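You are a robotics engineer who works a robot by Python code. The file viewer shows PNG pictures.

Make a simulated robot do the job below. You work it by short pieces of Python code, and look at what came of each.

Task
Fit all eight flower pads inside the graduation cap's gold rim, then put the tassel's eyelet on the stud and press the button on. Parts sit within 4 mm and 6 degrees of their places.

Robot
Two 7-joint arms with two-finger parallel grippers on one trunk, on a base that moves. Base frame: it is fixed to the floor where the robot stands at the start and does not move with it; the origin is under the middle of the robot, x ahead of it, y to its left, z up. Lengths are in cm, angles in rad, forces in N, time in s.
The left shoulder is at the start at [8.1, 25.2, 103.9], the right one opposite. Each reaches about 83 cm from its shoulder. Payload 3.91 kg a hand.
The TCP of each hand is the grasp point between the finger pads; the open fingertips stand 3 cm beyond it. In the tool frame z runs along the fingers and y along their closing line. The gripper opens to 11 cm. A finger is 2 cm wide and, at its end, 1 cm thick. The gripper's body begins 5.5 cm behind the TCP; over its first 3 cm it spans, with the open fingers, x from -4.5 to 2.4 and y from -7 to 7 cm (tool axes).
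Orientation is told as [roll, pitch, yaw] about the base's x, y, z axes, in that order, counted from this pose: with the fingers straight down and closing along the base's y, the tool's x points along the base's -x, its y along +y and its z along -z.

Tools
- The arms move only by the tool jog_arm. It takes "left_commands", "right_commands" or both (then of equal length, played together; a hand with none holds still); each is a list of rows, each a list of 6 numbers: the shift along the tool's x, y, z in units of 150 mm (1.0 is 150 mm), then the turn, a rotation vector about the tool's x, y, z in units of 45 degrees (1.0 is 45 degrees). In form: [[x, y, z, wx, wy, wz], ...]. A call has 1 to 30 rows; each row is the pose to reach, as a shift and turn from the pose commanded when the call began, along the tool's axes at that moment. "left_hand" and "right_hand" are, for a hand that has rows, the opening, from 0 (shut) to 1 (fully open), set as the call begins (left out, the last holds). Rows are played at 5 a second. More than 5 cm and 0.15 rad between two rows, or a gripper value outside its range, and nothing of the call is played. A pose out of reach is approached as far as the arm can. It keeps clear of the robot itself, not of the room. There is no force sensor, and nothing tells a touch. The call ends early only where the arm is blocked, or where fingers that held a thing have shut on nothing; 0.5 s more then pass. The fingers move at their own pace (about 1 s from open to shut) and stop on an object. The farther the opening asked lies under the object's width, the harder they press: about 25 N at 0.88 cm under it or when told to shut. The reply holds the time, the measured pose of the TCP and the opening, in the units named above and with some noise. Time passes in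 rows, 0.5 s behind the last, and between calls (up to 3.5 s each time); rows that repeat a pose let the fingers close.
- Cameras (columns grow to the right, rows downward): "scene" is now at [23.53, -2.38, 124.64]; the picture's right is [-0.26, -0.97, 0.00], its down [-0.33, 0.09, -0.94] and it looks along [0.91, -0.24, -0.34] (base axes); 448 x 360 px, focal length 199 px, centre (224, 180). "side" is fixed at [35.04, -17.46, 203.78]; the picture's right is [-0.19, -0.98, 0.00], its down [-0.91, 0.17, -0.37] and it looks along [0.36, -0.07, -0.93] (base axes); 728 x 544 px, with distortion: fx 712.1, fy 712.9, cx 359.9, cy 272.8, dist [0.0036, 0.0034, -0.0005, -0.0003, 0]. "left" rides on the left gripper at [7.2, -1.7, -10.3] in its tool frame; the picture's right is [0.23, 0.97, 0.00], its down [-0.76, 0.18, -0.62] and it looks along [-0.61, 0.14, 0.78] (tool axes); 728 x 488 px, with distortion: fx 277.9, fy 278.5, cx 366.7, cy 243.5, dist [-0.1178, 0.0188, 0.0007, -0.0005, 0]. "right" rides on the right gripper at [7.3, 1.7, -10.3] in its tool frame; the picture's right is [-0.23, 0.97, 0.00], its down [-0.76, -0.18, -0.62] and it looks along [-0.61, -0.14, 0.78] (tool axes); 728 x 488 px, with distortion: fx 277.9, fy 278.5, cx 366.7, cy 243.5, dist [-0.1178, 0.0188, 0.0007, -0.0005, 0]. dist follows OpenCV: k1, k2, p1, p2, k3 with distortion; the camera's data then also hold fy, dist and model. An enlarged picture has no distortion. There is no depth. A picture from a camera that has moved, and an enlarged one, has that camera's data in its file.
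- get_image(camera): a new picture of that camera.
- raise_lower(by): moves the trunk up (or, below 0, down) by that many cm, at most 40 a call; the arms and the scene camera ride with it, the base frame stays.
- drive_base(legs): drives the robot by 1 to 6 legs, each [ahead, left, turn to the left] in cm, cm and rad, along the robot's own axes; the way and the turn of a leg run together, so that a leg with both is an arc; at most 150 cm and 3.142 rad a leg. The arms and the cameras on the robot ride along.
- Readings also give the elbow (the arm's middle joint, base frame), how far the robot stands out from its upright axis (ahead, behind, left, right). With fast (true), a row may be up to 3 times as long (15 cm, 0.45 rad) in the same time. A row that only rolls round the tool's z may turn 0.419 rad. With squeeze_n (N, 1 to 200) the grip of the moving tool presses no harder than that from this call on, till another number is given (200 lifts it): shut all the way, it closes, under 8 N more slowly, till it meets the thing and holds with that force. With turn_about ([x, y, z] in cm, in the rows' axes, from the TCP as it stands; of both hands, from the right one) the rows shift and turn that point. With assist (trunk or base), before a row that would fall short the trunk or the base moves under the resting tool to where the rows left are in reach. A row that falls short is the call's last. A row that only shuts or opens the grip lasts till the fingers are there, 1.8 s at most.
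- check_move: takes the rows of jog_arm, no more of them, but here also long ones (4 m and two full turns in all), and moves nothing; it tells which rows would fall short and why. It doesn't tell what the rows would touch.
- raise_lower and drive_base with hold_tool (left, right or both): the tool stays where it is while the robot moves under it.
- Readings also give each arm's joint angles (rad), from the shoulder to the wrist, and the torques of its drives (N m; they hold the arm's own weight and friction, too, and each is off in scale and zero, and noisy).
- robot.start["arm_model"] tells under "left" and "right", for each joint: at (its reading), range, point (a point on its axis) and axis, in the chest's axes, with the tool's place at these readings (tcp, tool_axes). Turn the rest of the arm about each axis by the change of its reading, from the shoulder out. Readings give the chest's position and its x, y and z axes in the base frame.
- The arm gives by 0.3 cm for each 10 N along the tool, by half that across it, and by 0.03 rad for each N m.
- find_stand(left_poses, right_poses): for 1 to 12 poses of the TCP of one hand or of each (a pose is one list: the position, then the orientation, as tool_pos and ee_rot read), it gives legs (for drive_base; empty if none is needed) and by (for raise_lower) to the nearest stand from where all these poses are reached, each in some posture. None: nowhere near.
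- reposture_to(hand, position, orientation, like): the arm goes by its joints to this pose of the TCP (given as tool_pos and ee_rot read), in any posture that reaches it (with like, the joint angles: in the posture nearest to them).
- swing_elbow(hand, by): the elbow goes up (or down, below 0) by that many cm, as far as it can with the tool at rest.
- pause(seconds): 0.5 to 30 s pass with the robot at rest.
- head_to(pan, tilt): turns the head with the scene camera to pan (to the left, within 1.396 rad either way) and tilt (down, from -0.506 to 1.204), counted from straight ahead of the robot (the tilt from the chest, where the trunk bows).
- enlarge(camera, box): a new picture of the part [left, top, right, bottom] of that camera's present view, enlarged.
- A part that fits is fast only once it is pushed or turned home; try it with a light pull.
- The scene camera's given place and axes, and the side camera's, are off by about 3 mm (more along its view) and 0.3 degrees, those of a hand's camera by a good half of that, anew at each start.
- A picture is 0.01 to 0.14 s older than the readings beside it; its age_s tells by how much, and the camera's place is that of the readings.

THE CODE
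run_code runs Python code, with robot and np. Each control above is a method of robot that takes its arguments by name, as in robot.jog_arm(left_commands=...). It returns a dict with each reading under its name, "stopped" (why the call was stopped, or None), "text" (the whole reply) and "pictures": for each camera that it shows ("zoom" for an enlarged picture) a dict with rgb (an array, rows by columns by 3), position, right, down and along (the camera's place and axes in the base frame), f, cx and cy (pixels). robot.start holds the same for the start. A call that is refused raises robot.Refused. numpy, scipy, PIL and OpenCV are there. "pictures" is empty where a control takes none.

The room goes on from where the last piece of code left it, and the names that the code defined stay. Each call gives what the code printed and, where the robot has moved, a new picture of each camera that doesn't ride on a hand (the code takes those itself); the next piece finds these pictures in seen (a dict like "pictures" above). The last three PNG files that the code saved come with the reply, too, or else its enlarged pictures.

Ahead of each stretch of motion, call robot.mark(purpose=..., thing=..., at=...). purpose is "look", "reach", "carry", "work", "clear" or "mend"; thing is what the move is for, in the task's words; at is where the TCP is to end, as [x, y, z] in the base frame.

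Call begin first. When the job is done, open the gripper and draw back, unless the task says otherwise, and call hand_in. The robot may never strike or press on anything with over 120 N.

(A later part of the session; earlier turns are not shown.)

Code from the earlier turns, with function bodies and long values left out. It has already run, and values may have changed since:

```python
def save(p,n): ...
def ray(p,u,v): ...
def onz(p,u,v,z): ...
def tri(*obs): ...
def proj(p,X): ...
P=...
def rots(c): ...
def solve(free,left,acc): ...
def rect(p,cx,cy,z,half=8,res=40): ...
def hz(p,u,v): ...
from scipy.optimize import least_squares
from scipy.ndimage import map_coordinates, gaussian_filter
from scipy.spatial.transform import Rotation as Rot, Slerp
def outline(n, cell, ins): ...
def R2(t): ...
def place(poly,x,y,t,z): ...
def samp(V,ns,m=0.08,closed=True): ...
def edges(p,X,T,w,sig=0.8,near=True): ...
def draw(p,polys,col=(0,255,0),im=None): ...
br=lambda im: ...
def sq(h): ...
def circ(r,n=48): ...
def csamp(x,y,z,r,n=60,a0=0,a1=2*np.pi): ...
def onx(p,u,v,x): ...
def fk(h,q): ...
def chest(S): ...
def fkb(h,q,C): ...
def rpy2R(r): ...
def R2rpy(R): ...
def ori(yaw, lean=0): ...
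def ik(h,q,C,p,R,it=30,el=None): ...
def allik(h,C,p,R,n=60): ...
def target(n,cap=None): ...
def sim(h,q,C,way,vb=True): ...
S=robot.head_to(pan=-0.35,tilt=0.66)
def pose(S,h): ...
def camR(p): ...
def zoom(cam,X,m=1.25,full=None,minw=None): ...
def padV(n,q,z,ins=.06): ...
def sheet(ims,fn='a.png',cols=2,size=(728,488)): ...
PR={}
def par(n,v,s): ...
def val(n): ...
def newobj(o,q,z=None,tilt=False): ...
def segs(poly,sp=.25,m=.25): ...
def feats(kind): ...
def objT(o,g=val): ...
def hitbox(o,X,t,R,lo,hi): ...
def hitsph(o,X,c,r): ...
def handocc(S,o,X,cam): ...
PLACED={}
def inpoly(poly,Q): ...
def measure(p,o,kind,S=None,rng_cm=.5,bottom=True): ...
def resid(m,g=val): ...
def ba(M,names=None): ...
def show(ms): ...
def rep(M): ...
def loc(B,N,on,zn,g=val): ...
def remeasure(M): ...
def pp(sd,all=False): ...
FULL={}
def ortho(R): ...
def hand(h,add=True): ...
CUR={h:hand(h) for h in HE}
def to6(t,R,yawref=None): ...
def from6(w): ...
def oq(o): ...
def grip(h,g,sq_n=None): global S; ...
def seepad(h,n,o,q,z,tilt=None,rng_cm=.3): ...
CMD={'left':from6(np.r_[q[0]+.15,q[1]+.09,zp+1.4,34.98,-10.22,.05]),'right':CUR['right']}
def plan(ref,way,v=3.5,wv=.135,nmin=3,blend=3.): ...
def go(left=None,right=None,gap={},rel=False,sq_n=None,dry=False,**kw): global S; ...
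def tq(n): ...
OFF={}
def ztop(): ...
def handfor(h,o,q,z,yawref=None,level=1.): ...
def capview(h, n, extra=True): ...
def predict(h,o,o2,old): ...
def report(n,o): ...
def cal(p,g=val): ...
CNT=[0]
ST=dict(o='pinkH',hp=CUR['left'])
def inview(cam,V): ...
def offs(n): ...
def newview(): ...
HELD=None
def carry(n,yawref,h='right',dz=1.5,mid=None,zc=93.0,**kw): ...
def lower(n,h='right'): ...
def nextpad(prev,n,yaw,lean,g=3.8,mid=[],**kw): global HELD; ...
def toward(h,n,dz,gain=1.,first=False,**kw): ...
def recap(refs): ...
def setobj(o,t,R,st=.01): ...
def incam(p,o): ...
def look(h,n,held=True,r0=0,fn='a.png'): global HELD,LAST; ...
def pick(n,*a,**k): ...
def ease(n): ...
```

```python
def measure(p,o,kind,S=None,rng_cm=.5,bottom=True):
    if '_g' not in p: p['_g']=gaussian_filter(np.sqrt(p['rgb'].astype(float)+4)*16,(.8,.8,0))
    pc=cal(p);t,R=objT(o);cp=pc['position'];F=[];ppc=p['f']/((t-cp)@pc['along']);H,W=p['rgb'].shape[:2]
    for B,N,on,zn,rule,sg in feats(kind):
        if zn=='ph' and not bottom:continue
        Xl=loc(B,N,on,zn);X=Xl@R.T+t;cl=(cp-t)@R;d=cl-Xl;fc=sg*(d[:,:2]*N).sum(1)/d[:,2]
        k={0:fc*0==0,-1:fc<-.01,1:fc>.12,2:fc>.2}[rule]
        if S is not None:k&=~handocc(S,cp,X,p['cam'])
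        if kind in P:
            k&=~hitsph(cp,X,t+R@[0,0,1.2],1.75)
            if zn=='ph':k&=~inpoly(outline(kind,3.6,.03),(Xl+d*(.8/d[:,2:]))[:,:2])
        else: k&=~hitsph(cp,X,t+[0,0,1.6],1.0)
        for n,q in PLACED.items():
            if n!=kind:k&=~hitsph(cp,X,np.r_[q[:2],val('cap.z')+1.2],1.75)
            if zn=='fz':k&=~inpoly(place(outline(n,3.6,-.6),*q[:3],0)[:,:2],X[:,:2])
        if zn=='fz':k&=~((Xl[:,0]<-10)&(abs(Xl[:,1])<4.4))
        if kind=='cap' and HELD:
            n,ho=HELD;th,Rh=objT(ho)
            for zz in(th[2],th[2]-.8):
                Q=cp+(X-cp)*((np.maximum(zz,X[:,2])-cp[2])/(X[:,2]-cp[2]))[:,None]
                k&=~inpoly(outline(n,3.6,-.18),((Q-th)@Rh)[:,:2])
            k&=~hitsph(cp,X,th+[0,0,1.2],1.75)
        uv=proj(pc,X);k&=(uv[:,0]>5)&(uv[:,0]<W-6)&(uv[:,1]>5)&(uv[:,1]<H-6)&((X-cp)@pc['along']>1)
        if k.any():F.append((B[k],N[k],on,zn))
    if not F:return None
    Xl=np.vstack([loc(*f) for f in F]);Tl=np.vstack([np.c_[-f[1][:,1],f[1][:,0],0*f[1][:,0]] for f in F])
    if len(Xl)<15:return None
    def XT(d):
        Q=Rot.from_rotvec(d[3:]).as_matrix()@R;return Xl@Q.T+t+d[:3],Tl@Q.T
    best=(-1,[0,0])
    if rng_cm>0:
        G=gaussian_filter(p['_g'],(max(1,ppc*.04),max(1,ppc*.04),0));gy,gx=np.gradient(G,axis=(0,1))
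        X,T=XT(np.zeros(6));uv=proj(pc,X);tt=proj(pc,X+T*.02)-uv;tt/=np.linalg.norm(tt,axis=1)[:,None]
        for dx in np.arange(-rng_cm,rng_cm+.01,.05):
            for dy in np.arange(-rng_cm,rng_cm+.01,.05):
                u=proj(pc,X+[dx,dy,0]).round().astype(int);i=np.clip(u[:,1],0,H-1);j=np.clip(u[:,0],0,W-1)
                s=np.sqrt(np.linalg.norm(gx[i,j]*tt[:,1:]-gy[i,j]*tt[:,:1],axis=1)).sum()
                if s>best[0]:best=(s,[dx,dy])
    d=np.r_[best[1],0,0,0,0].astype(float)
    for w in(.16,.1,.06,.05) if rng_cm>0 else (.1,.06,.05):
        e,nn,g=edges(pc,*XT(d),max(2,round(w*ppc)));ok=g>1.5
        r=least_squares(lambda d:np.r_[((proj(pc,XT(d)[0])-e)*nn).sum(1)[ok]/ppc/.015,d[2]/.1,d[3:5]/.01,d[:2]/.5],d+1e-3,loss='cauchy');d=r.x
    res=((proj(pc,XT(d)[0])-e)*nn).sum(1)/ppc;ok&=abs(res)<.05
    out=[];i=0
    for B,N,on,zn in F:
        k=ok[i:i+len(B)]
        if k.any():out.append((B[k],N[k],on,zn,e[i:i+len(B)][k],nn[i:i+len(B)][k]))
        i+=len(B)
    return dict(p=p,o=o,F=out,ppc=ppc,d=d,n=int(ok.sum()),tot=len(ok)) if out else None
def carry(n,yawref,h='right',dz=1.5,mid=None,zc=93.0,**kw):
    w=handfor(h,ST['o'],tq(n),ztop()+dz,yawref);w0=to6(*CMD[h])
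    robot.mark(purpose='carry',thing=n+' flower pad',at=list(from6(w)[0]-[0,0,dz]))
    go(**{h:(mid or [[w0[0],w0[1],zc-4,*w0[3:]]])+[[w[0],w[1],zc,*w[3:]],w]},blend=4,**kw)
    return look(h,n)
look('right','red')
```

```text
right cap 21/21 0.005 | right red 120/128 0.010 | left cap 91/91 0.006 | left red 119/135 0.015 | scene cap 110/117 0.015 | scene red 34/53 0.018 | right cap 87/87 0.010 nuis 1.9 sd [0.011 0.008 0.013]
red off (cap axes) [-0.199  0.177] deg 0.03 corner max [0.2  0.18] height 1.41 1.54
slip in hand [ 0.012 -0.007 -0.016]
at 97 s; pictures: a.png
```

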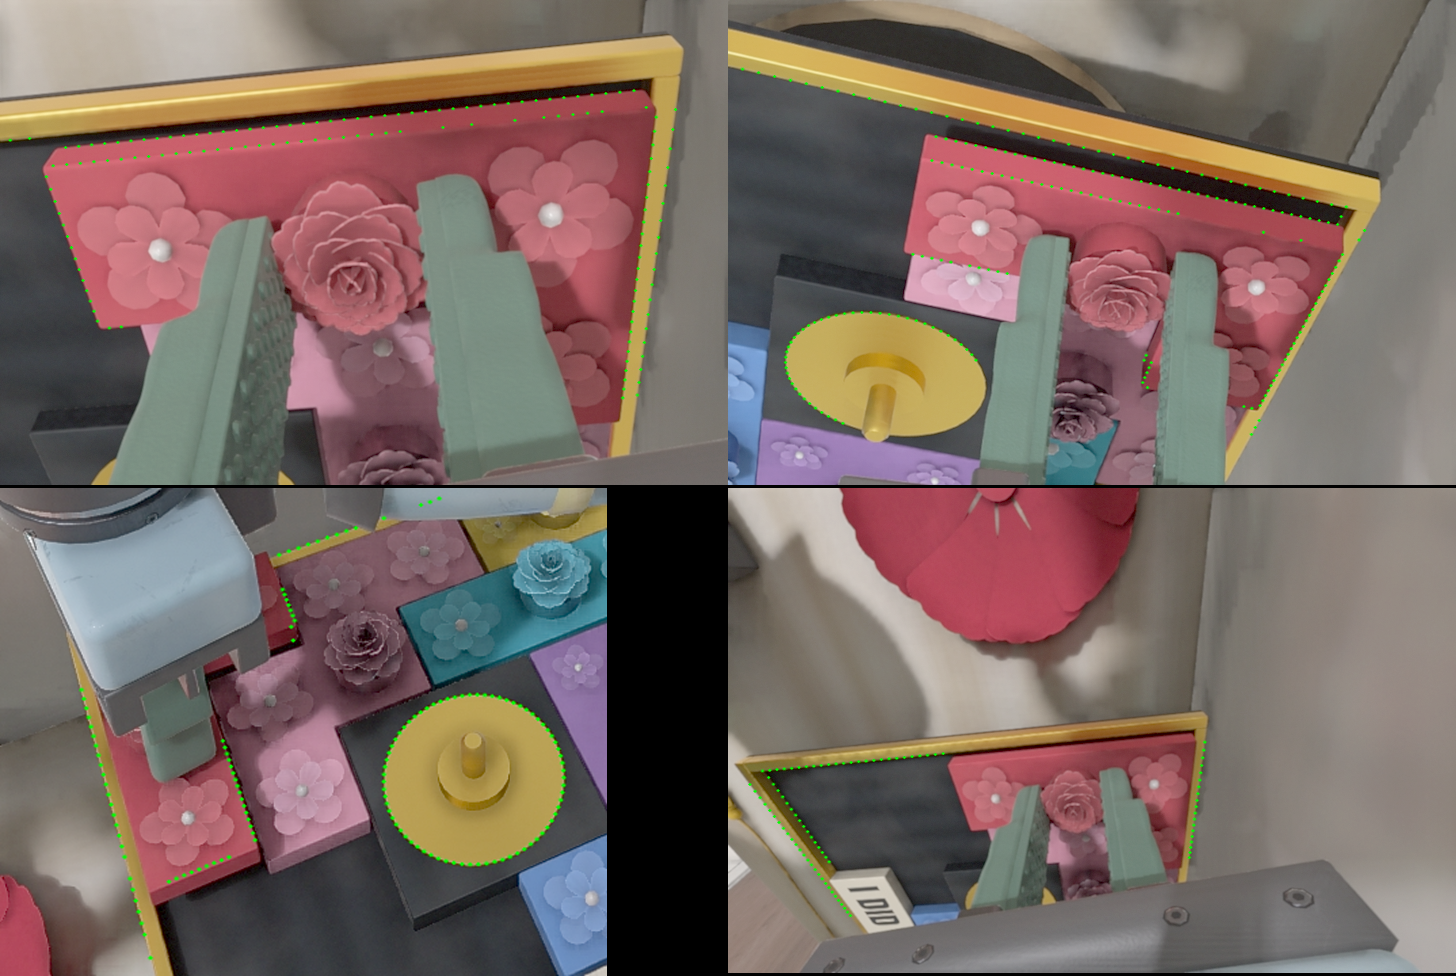

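```python
OFF['red']=np.array([0,-.01])
toward('right','red',.85,1.,v=1);e=look('right','red')
if e<.035 and offs('red')[0]<.12: print(ease('red'))
```

```text
right 3 rows; at [ 87.09 -13.9   89.44 -78.71  -0.26   0.17] err [-0.1  -0.15  0.05 -0.05 -0.38 -0.1 ] vs cmd [-0.13  0.08  0.07  0.16 -0.12 -0.2 ] gap 2.53 elbow [73.62, -41.43, 107.91] q [ 1.56  0.22 -1.33  1.5   1.19 -1.7   2.58]
right red 113/126 0.008 | left cap 89/89 0.007 | left red 122/141 0.008 | scene cap 112/117 0.009 | scene red 78/78 0.009 | right cap 65/65 0.010 nuis 1.0 sd [0.013 0.008 0.012]
red off (cap axes) [0.024 0.056] deg 0.11 corner max [0.034 0.067] height 0.91 1.02
slip in hand [-0.022 -0.004  0.006]
right 4 rows; at [ 87.26 -14.05  89.17 -78.72  -0.17   0.28] err [ 0.18 -0.1   0.22  0.06  0.09  0.1 ] vs cmd [ 0.05 -0.02  0.29  0.21 -0.03 -0.1 ] gap 2.53 elbow [73.49, -41.66, 108.01] q [ 1.55  0.23 -1.33  1.5   1.19 -1.69  2.58]
right cap 40/40 0.006 | right red 82/82 0.014 | left cap 87/87 0.006 | left red 92/93 0.026 | scene cap 111/118 0.011 | scene red 62/62 0.015 | right cap 101/101 0.011 nuis 1.8 sd [0.01  0.007 0.013]
red off (cap axes) [ 0.025 -0.088] deg -0.03 corner max [0.027 0.092] height 0.63 1.03
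slip in hand [-0.008  0.066  0.001]
False
at 99 s; pictures: scene, side, a.png
```

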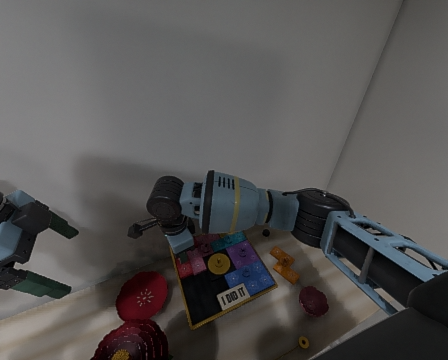

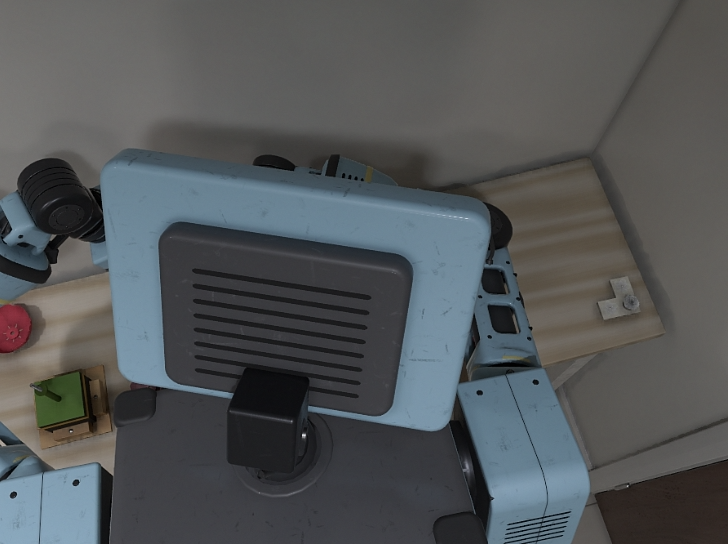

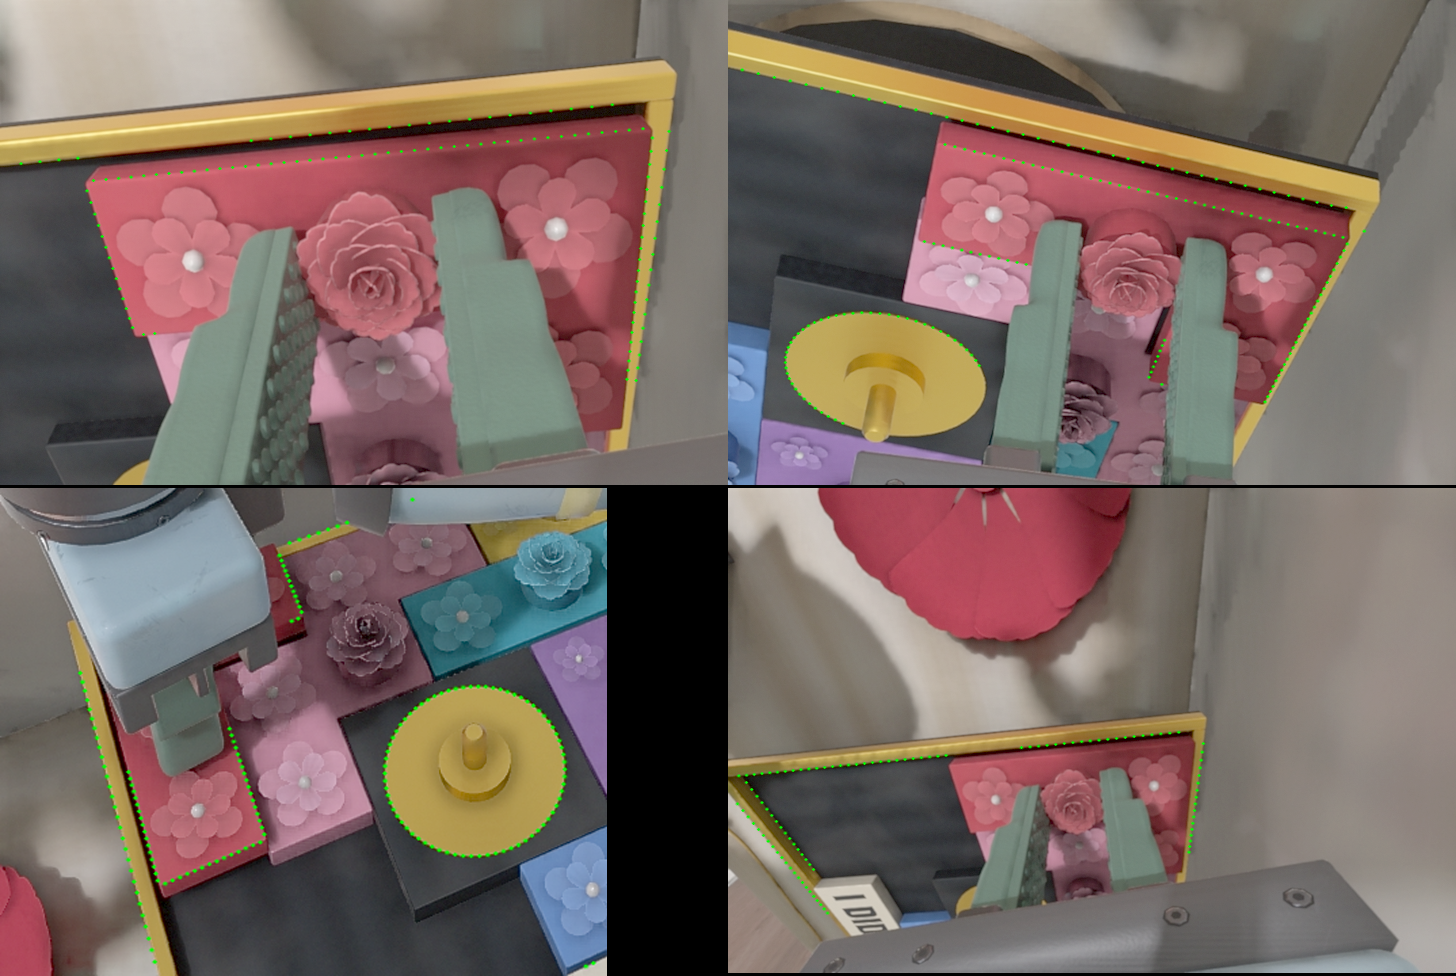

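```python
w0=to6(*CUR['right']);OFF['red']=np.array([0,.0]);w=handfor('right',ST['o'],tq('red'),ztop()+.85,w0[3],.9);print((w-w0).round(2))
ST['inc']=incam(LAST[0]['p'],ST['o'])
go(right=[w],rel=True);e=look('right','red')
```

```text
[-0.02  0.05  0.1   0.03  2.4  -0.06]
right 3 rows; at [ 87.12 -13.81  88.95 -78.94   2.09   0.24] err [-0.12  0.19 -0.31 -0.24 -0.13  0.02] vs cmd [-0.07  0.17 -0.02 -0.04 -0.16 -0.08] gap 2.53 elbow [73.46, -42.3, 107.38] q [ 1.54  0.24 -1.31  1.51  1.2  -1.66  2.58]
right cap 20/20 0.005 | right red 77/84 0.012 | left cap 90/90 0.006 | left red 93/95 0.013 | scene cap 113/120 0.009 | scene red 55/55 0.014 | right cap 82/82 0.011 nuis 1.2 sd [0.01  0.007 0.015]
red off (cap axes) [-0.06  -0.036] deg -0.28 corner max [0.086 0.062] height 0.49 0.7
slip in hand [0.007 0.029 0.026]
at 100 s; pictures: scene, side, a.png
```

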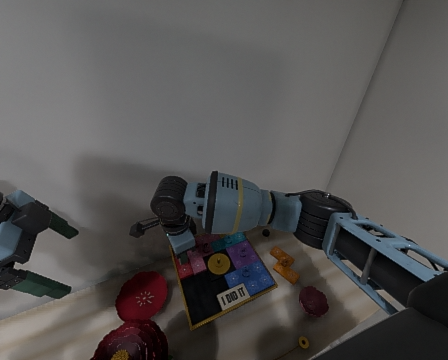

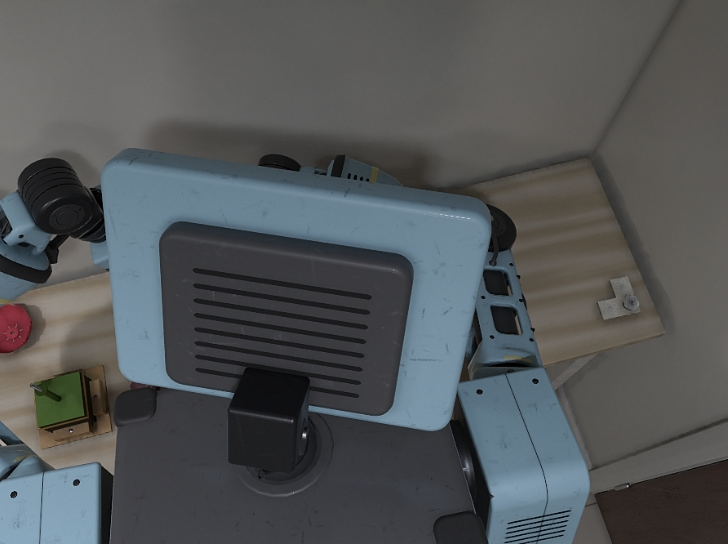

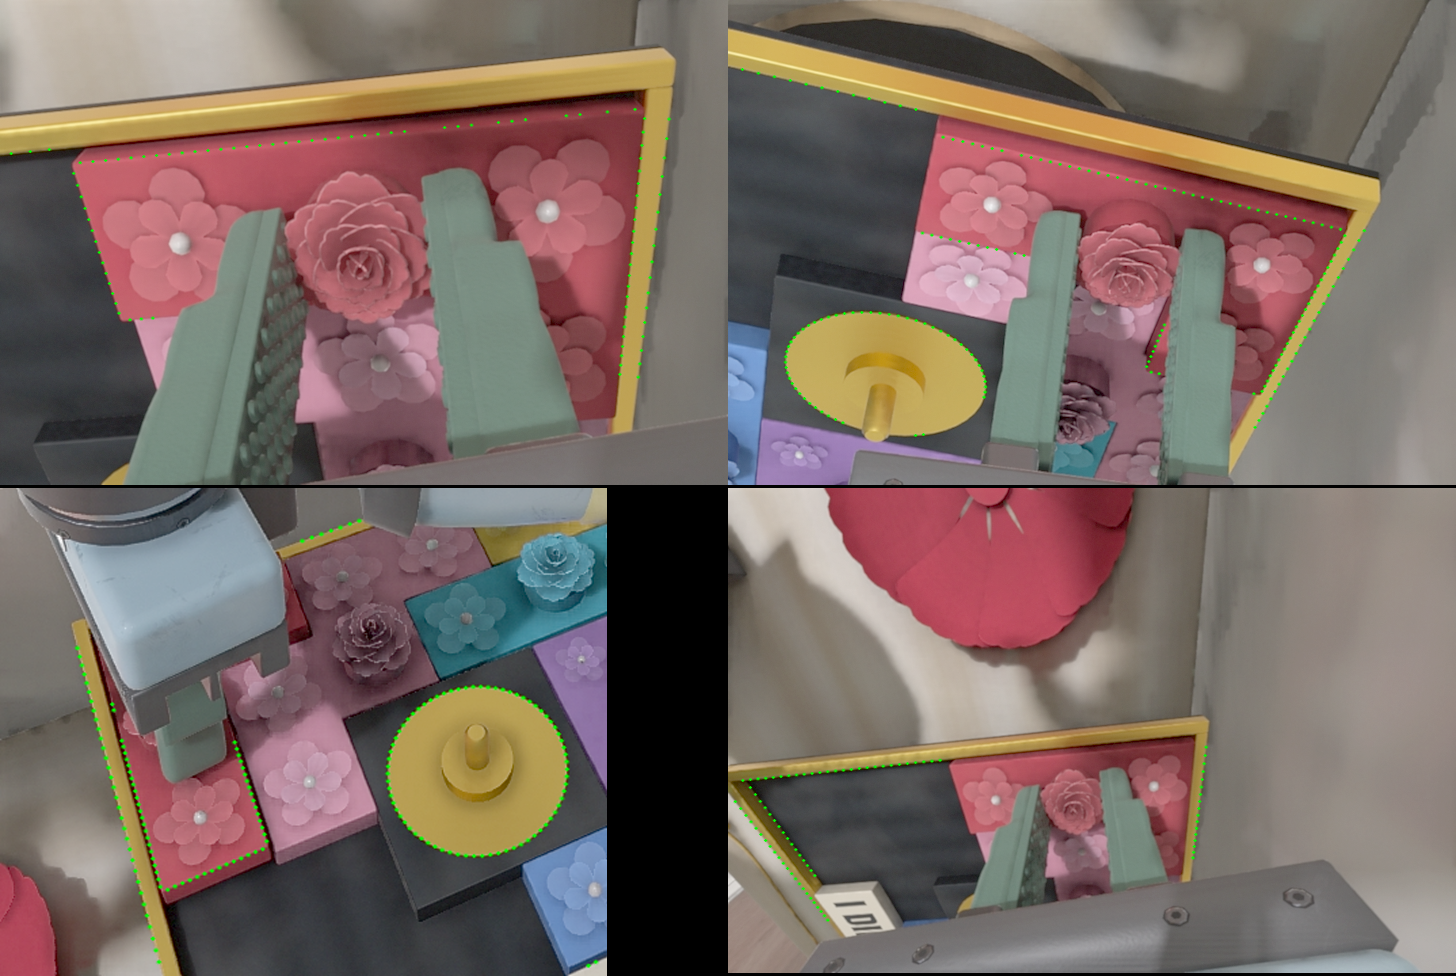

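```python
ST['inc']=incam(LAST[0]['p'],ST['o']);OFF['red']=np.array([.01,.0])
toward('right','red',.08,.9,True,v=.4);e=look('right','red')
```

```text
right 4 rows; at [ 87.3  -13.92  88.5  -78.98   2.14   0.33] err [ 0.13 -0.15  0.02 -0.22  0.05  0.1 ] vs cmd [ 0.06  0.02 -0.   -0.25 -0.12  0.01] gap 2.53 elbow [73.26, -42.04, 107.29] q [ 1.53  0.24 -1.31  1.51  1.19 -1.66  2.57]
right cap 18/18 0.004 | right red 81/81 0.008 | left cap 76/76 0.005 | left red 94/94 0.008 | scene cap 113/120 0.009 | scene red 53/53 0.012 | right cap 76/76 0.011 nuis 1.7 sd [0.01  0.007 0.016]
red off (cap axes) [ 0.047 -0.047] deg -0.42 corner max [0.059 0.088] height 0.03 0.37
slip in hand [ 0.002 -0.007  0.019]
at 101 s; pictures: scene, side, a.png
```

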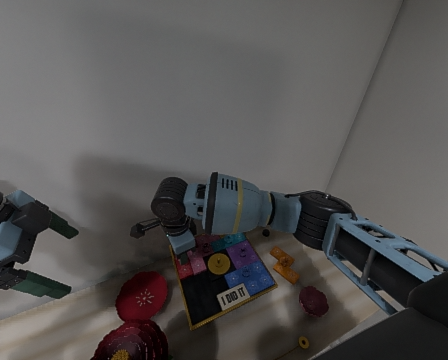

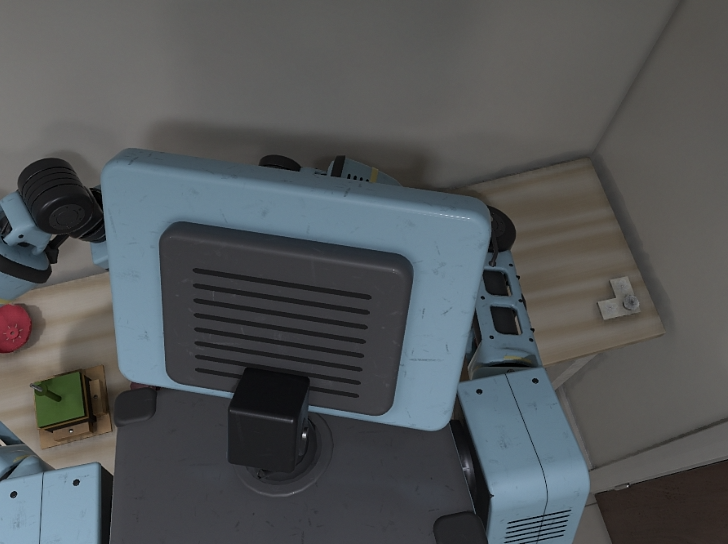

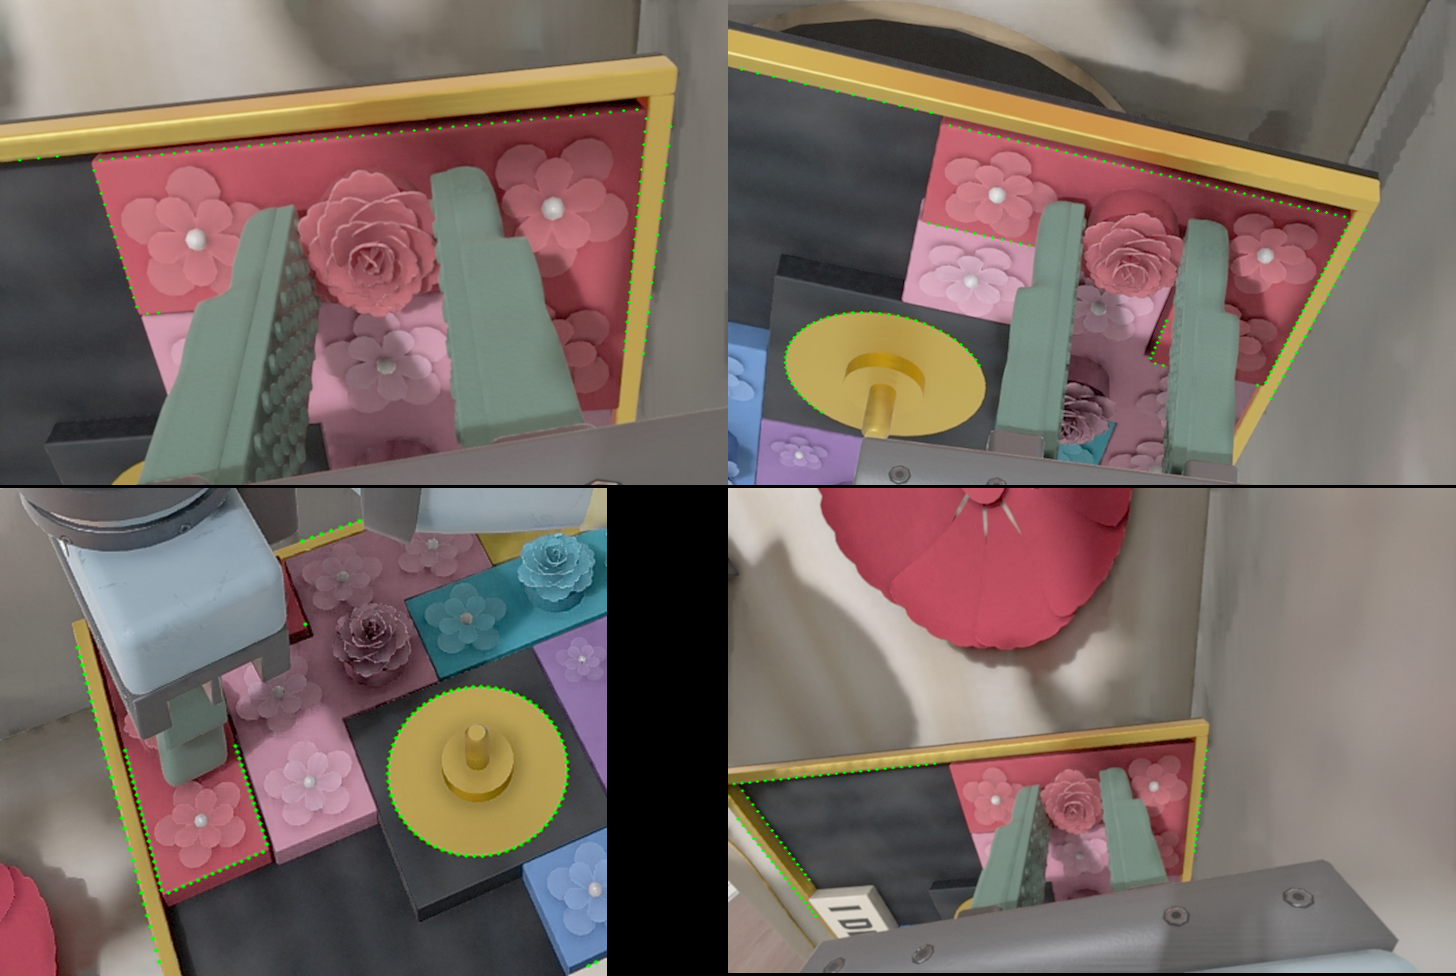

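```python
nextpad('red','orange',-60,0,g=3.7,mid=[[79.5,-40,94,-62,0]]);recap(['white'])
```

```text
gap 3.71 None moved [ 0.09 -0.08  0.06  0.5  -0.08 -0.07]
right 14 rows; at [ 79.09 -43.06  84.92 -59.77   0.24  -0.01] err [ 0.2  -0.15  0.14  0.23  0.24 -0.01] vs cmd [ 0.2  -0.15  0.14  0.23  0.24 -0.01] gap 3.71 elbow [57.83, -65.33, 109.84] q [ 1.31  1.09 -1.24  2.01  1.23 -1.48  1.94]
[51.3, 28.0, 55.6, 60.7]
left cap 109/109 0.012 | left red 109/109 0.014 | scene cap 141/141 0.013 | scene red 104/132 0.022 nuis 1.1 sd [0.013 0.009 0.017]
red off (cap axes) [0.01 0.09] deg -0.27 corner max [0.018 0.115] height 0.09 0.14
right orange2 154 / 154 d [-0.  0.  0.] rms 0.005
orange2.x 79.1204±0.0086, orange2.y -43.0748±0.0090, orange2.z 80.8797±0.0246, orange2.a -1.1257±0.0022, orange2.u -0.0011±0.0069, orange2.v -0.0046±0.0056
in tool [-0.034  0.017  4.943]
[ 78.89151029 -42.9102582   -1.12518127]
cap moved [ 0.016 -0.019] -0.04 [0.009, 0.008, 0.019, 0.013, 0.015]
at 105 s; pictures: scene, side, a.png, b.png
```

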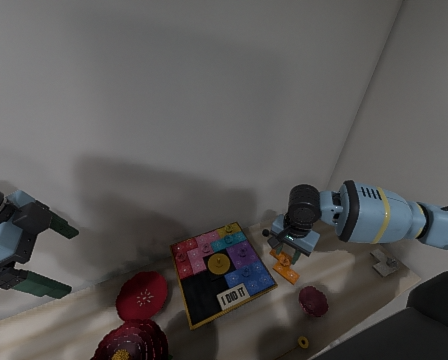

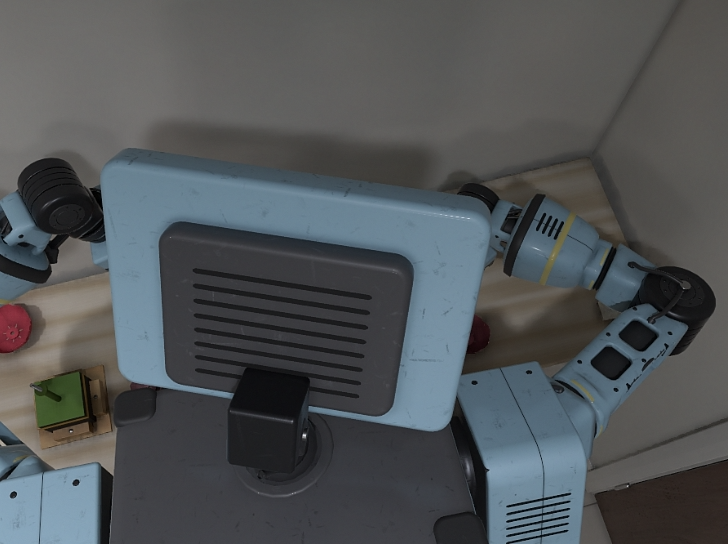

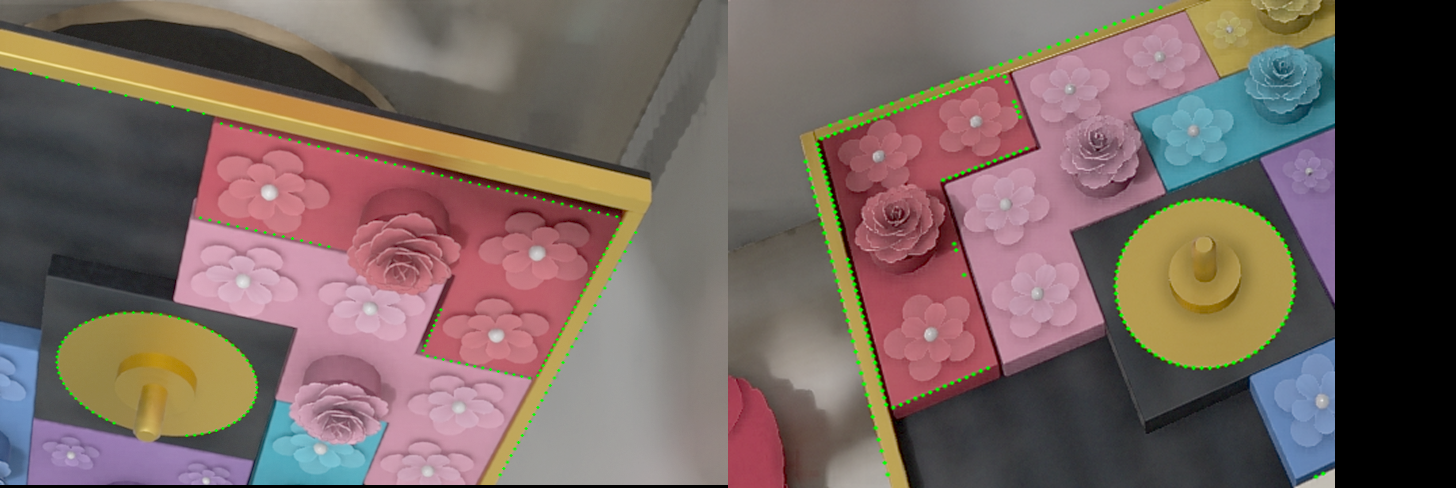

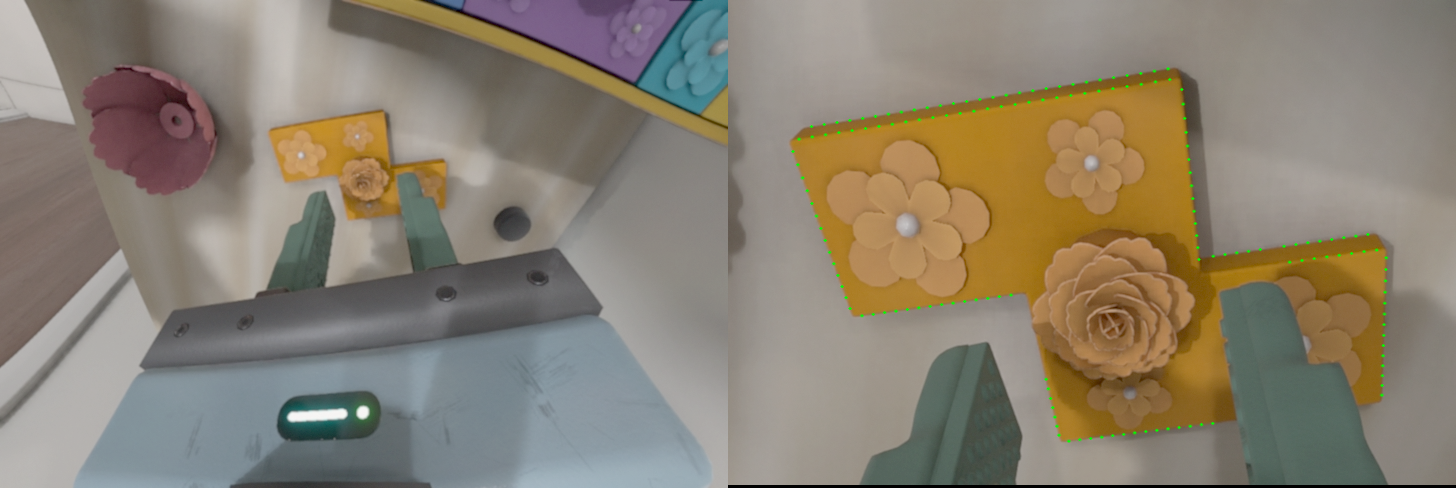

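```python
PLACED['red']=tq('red')
BV=[zoom('right',place(circ(2,8),91,-43.5,0,81),1.2,FULL['right'])]
pick('orange',-60,0,gap={'right':4.2},dz=1.3,rel=True)
BV.append(zoom('right',place(circ(2,8),91,-43.5,0,81),1.2,FULL['right']))
OFF['orange']=np.array([0,.01])
e=carry('orange',8,mid=[[79,-43.2,93.5,-52,0],[78.6,-30,94,-15,0]],zc=93.6)
if e<.035:toward('right','orange',.88,1.,v=1);e=look('right','orange')
```

```text
right 4 rows; at [ 78.8  -42.89  82.2  -60.18  -0.3   -0.04] err [-0.32  0.19  0.01 -0.18 -0.3  -0.04] vs cmd [-0.13  0.05  0.14  0.05 -0.06 -0.05] gap 4.23 elbow [58.23, -64.35, 109.03] q [ 1.29  1.08 -1.3   1.99  1.18 -1.42  1.95]
right orange3 131 / 131 d [-0. -0. -0.] rms 0.005
orange3.x 78.9666±0.0086, orange3.y -42.9204±0.0091, orange3.z 80.7687±0.0205, orange3.a -1.1265±0.0022, orange3.u -0.0013±0.0058, orange3.v -0.0022±0.0047
in tool [-0.109  0.128  2.327]
gap 2.55 None moved [ 0.01  0.01  0.01  0.01 -0.    0.06]
right orangeG 141 / 141 d [-0. -0. -0.] rms 0.006
orangeG.x 78.9362±0.0090, orangeG.y -42.9355±0.0093, orangeG.z 80.8109±0.0201, orangeG.a -1.1274±0.0022, orangeG.u -0.0051±0.0061, orangeG.v 0.0010±0.0045
in tool [-0.112  0.084  2.296]
right 14 rows; at [ 78.14 -18.06  89.97   8.04  -0.31  -0.06] err [-0.14 -0.02 -0.1  -0.06 -0.02 -0.1 ] vs cmd [-0.14 -0.02 -0.1  -0.06 -0.02 -0.1 ] gap 2.55 elbow [72.24, -48.16, 107.99] q [ 1.55  0.43 -1.4   1.95  1.24 -1.7   1.32]
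right cap 52/52 0.007 | right ora 138/138 0.010 | left cap 113/113 0.007 | left ora 103/103 0.010 | scene cap 25/25 0.007 | scene ora 27/27 0.009 | right cap 154/164 0.019 nuis 1.4 sd [0.007 0.006 0.01 ]
orange off (cap axes) [-0.146 -0.079] deg -0.08 corner max [0.153 0.084] height 1.41 1.51
slip in hand [ 0.011  0.003 -0.042]
right 3 rows; at [ 78.38 -17.97  89.33   8.04  -0.14   0.29] err [ 0.1   0.   -0.06 -0.05  0.13 -0.01] vs cmd [-0.04 -0.02 -0.16 -0.11  0.11 -0.1 ] gap 2.55 elbow [71.88, -48.14, 107.82] q [ 1.54  0.43 -1.4   1.94  1.24 -1.69  1.31]
right cap 46/69 0.060 | right ora 97/97 0.010 | left cap 102/102 0.008 | left ora 102/102 0.021 | scene cap 25/25 0.009 | right cap 154/218 0.034 nuis 1.8 sd [0.007 0.008 0.011]
orange off (cap axes) [-0.004 -0.118] deg -0.16 corner max [0.019 0.128] height 0.73 0.82
slip in hand [-0.002  0.016 -0.031]
at 112 s; pictures: scene, side, b.png, a.png
```

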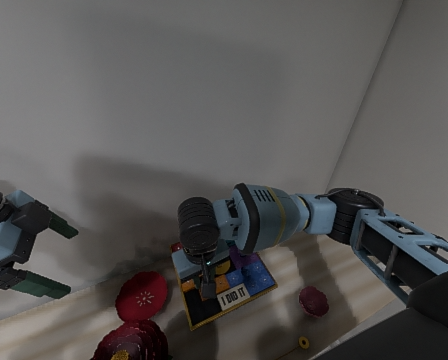

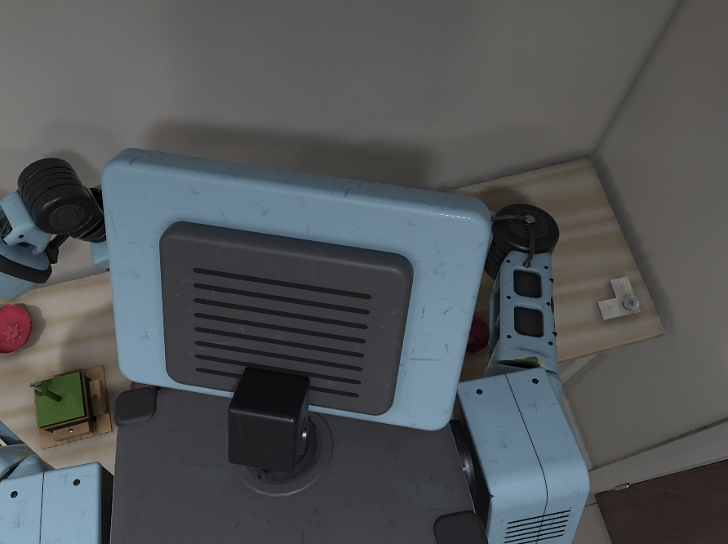

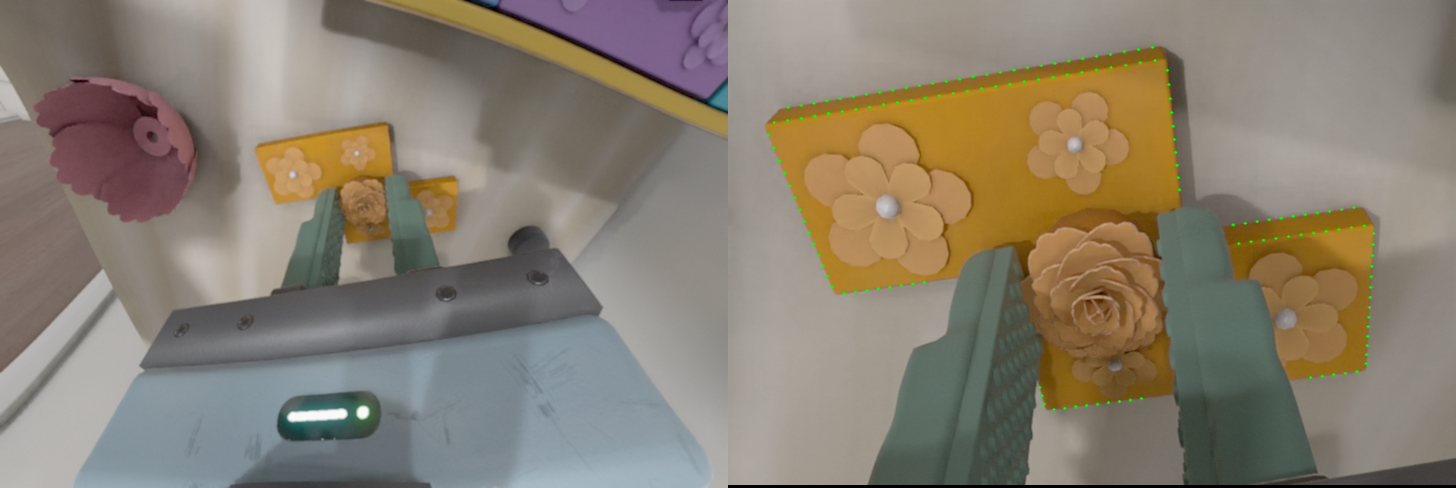

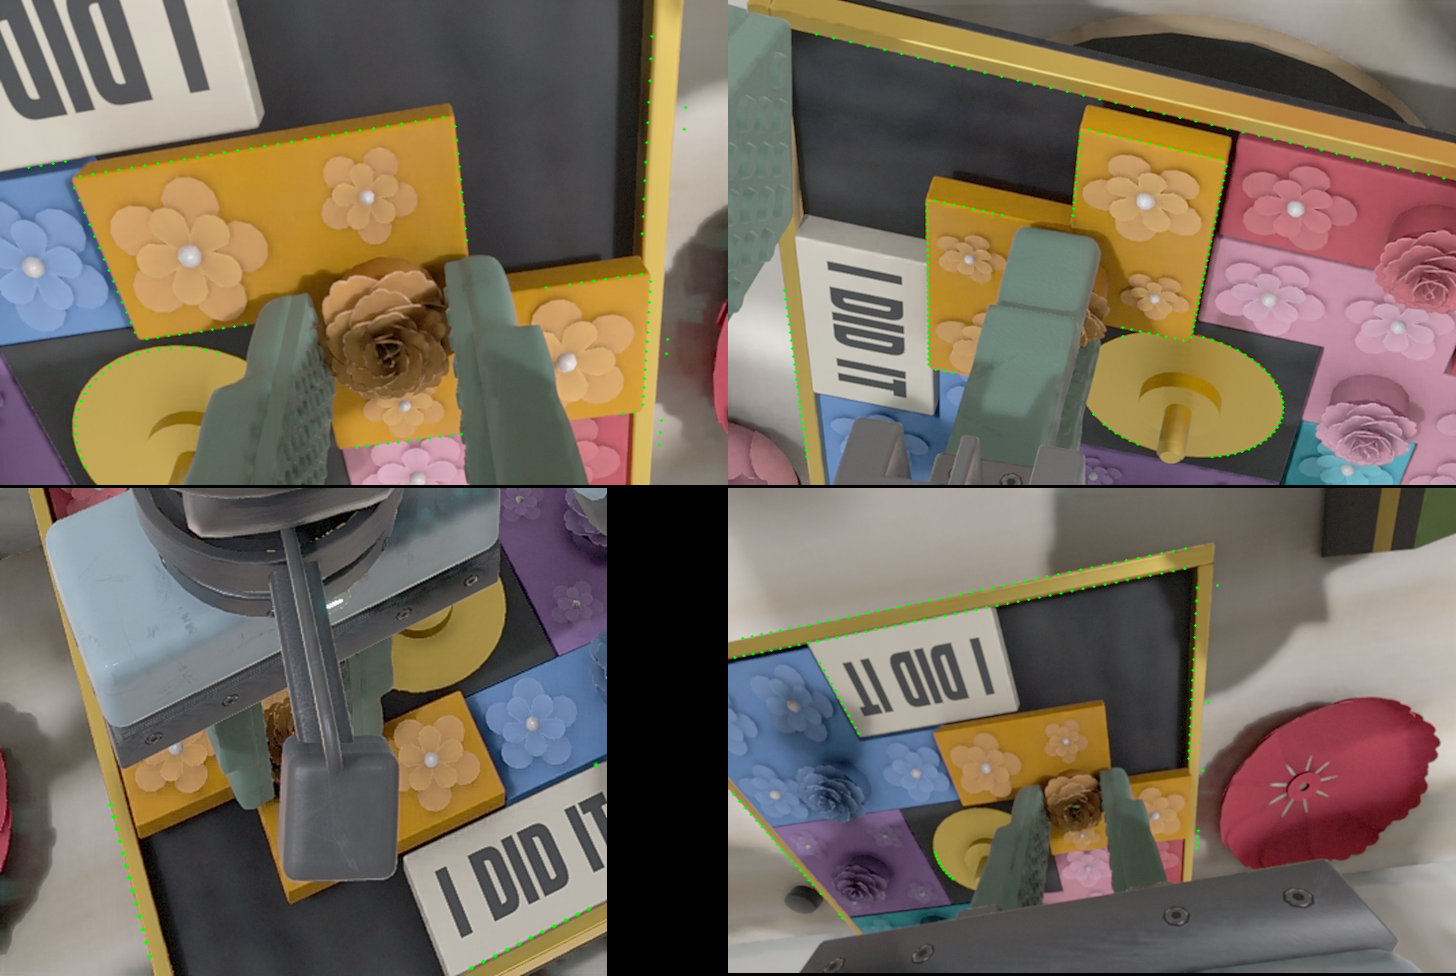

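```python
def look(h,n,held=True,r0=0,fn='a.png'):
    global HELD,LAST
    CNT[0]+=1;o=f'{n}_{CNT[0]}'
    def ride(p): pc=cal(p);Rc=camR(pc);setobj(o,pc['position']+Rc@ST['inc'][0],Rc@ST['inc'][1])
    if held:ride(FULL[h])
    else:setobj(o,*objT(ST['o']));par(o+'.z',ztop(),.1);par(o+'.u',0,.01);par(o+'.v',0,.01)
    ST.update(o=o,hp=CUR[h]);HELD=(n,o)
    names=[o+'.'+k for k in'xyzauv'];ps=[]
    V0=np.vstack([padV(n,tq(n),ztop(),-.9),padV(n,oq(o),val(o+'.z'),-.3)]);V=np.vstack([V0,place(circ(3.3,8),*oq('cap'),ztop())])
    for cam in ([h,'left','scene'] if held else ['left','scene']):
        p=zoom(cam,V0 if cam==h else V,1.03 if cam==h else 1.15,full=FULL[cam]);p['vw'],nm=newview();names+=nm;ps.append(p)
    wide=[]
    if held:
        p=robot.enlarge(camera=h,box=[130,0,620,328])['pictures']['zoom'];p['cam']=h;p['vw']=ps[0]['vw'];wide=[p]
    good=lambda m:bool(m) and m['n']>.55*m['tot']
    for p in (ps[1:]+wide if held else ps):
        v=p['vw'];nm=[k for k in names if k.startswith(v+'.')];best=(-1,[0]*6)
        for st in ([(0,0),(.12,0),(-.12,0),(0,.12),(0,-.12),(.15,.15),(.15,-.15),(-.15,.15),(-.15,-.15)]):
            for k in nm:PR[k][0]=0
            PR[v+'.t0'][0],PR[v+'.t1'][0]=st;m=measure(p,'cap','cap',S,rng_cm=0)
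            if not m:continue
            ba([m],nm);sc=(abs(resid(m))<.025).sum()/m['tot']
            if sc>best[0]:best=(sc,[val(k) for k in nm])
            if sc>.9:break
        for k,x in zip(nm,best[1]):PR[k][0]=x
    if held:ride(ps[0])
    bt=held and val(o+'.z')>ztop()+.95
    m0=measure(ps[0],o,n,S,rng_cm=r0,bottom=bt)
    if m0:ba([m0],names[:6])
    for _ in range(2):
        ms=[[m for m in(measure(p,'cap','cap',S,rng_cm=0),measure(p,o,n,S,rng_cm=0,bottom=bt)) if good(m)] for p in ps]+[[m for m in[measure(p,'cap','cap',S,rng_cm=0)] if good(m)] for p in wide]
        fl=[m for a in ms for m in a];sd=ba(fl,names)
    print(' | '.join(f"{m['p']['cam']} {m['o'][:3]} {m['n']}/{m['tot']} {np.sqrt(np.mean(resid(m)**2)):.3f}" for m in fl),'nuis',np.round(max(abs(val(k))/PR[k][2] for k in names[6:]),1),'sd',np.round([sd[k] for k in names[:3]],3))
    report(n,o);LAST=fl;sheet([show(a) for a in ms if a],fn);e=max(np.sqrt(np.mean(resid(m)**2)) for m in fl)
    if held:
        k=incam(ps[0],o);print('slip in hand',(k[0]-ST['inc'][0]).round(3))
        if e<.03 and bt:ST['inc']=k
    return e
look('right','orange')
```

```text
right cap 65/65 0.008 | right ora 96/96 0.011 | left cap 100/100 0.007 | left ora 74/74 0.011 | scene cap 25/25 0.009 | right cap 196/211 0.020 nuis 1.6 sd [0.007 0.007 0.01 ]
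orange off (cap axes) [-0.002  0.015] deg -0.01 corner max [0.003 0.016] height 0.88 0.9
slip in hand [-0.007  0.004  0.004]
at 112 s; pictures: a.png
```

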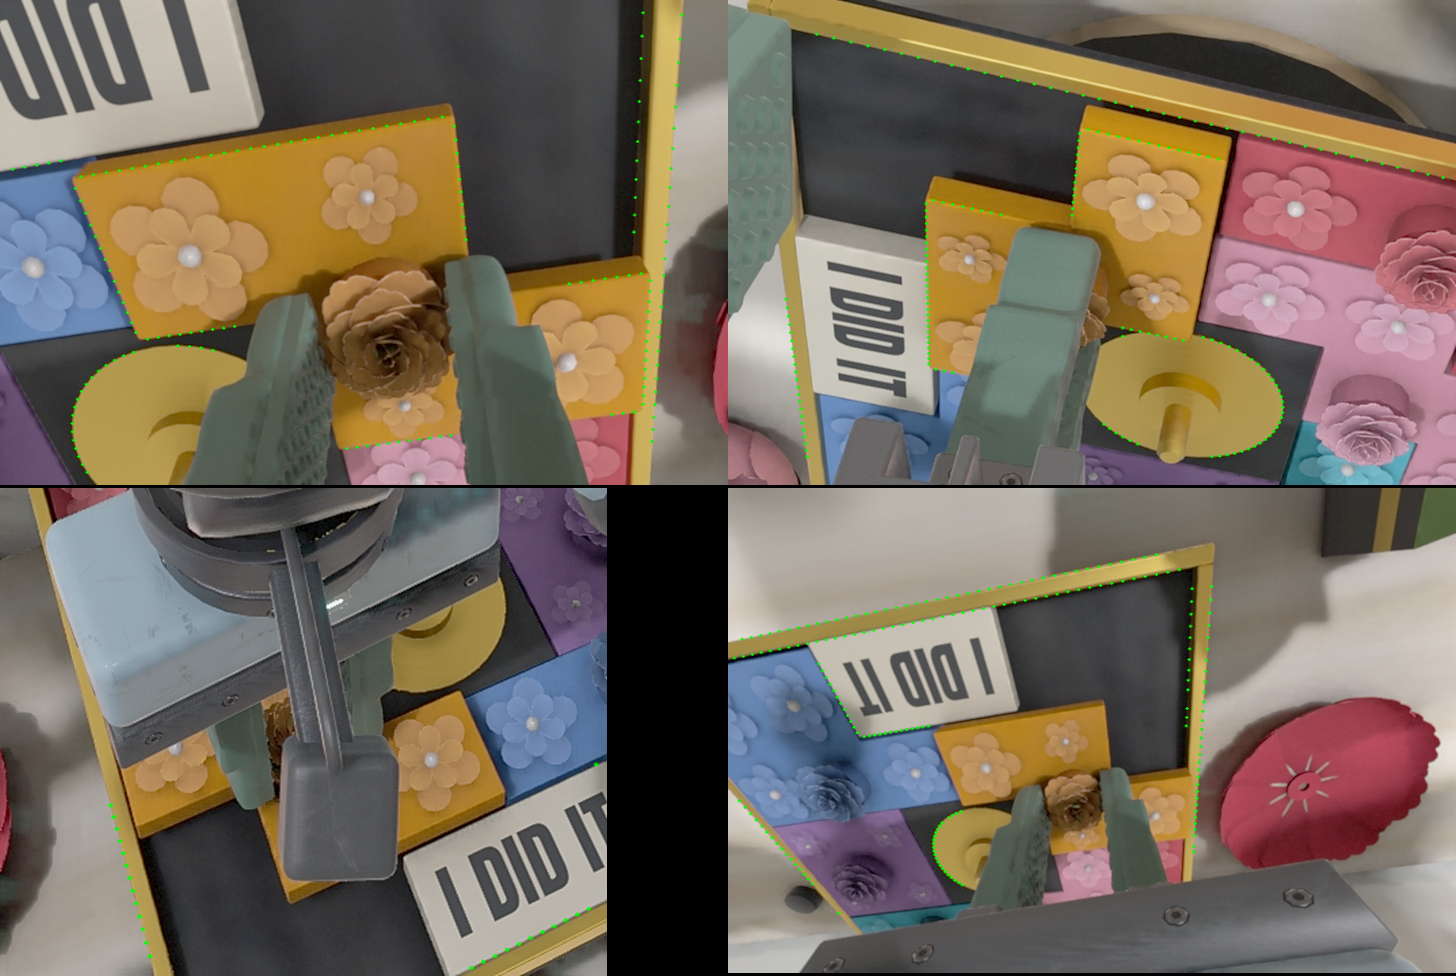

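```python
OFF['orange']=np.array([0,.035]);print(ease('orange'))
```

```text
right 4 rows; at [ 78.33 -17.94  89.15   8.05  -0.25   0.38] err [-0.05  0.03  0.26  0.   -0.11  0.09] vs cmd [-0.09  0.01  0.09 -0.11 -0.   -0.02] gap 2.55 elbow [71.62, -48.15, 107.57] q [ 1.53  0.43 -1.4   1.93  1.23 -1.68  1.31]
right cap 71/71 0.008 | right ora 99/99 0.008 | left cap 92/92 0.009 | left ora 100/103 0.017 | scene cap 26/26 0.009 | scene ora 15/15 0.005 | right cap 201/214 0.022 nuis 1.4 sd [0.007 0.005 0.01 ]
orange off (cap axes) [ 0.078 -0.03 ] deg -0.32 corner max [0.107 0.05 ] height 0.52 0.64
slip in hand [ 0.003  0.003 -0.02 ]
right 4 rows; at [ 78.31 -17.79  88.45   8.51  -0.16   0.27] err [ 0.04  0.12 -0.15  0.28  0.08 -0.11] vs cmd [-0.05  0.13 -0.05  0.17  0.08 -0.12] gap 2.55 elbow [71.7, -48.04, 107.1] q [ 1.52  0.43 -1.41  1.92  1.22 -1.68  1.3 ]
right cap 67/67 0.009 | right ora 97/97 0.009 | left cap 96/96 0.008 | left ora 75/75 0.008 | scene cap 26/26 0.008 | right cap 191/201 0.020 nuis 1.8 sd [0.007 0.007 0.01 ]
orange off (cap axes) [-0.001  0.057] deg 0.43 corner max [0.041 0.084] height 0.05 0.08
slip in hand [ 0.008  0.019 -0.041]
True
at 114 s; pictures: scene, side, a.png
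```

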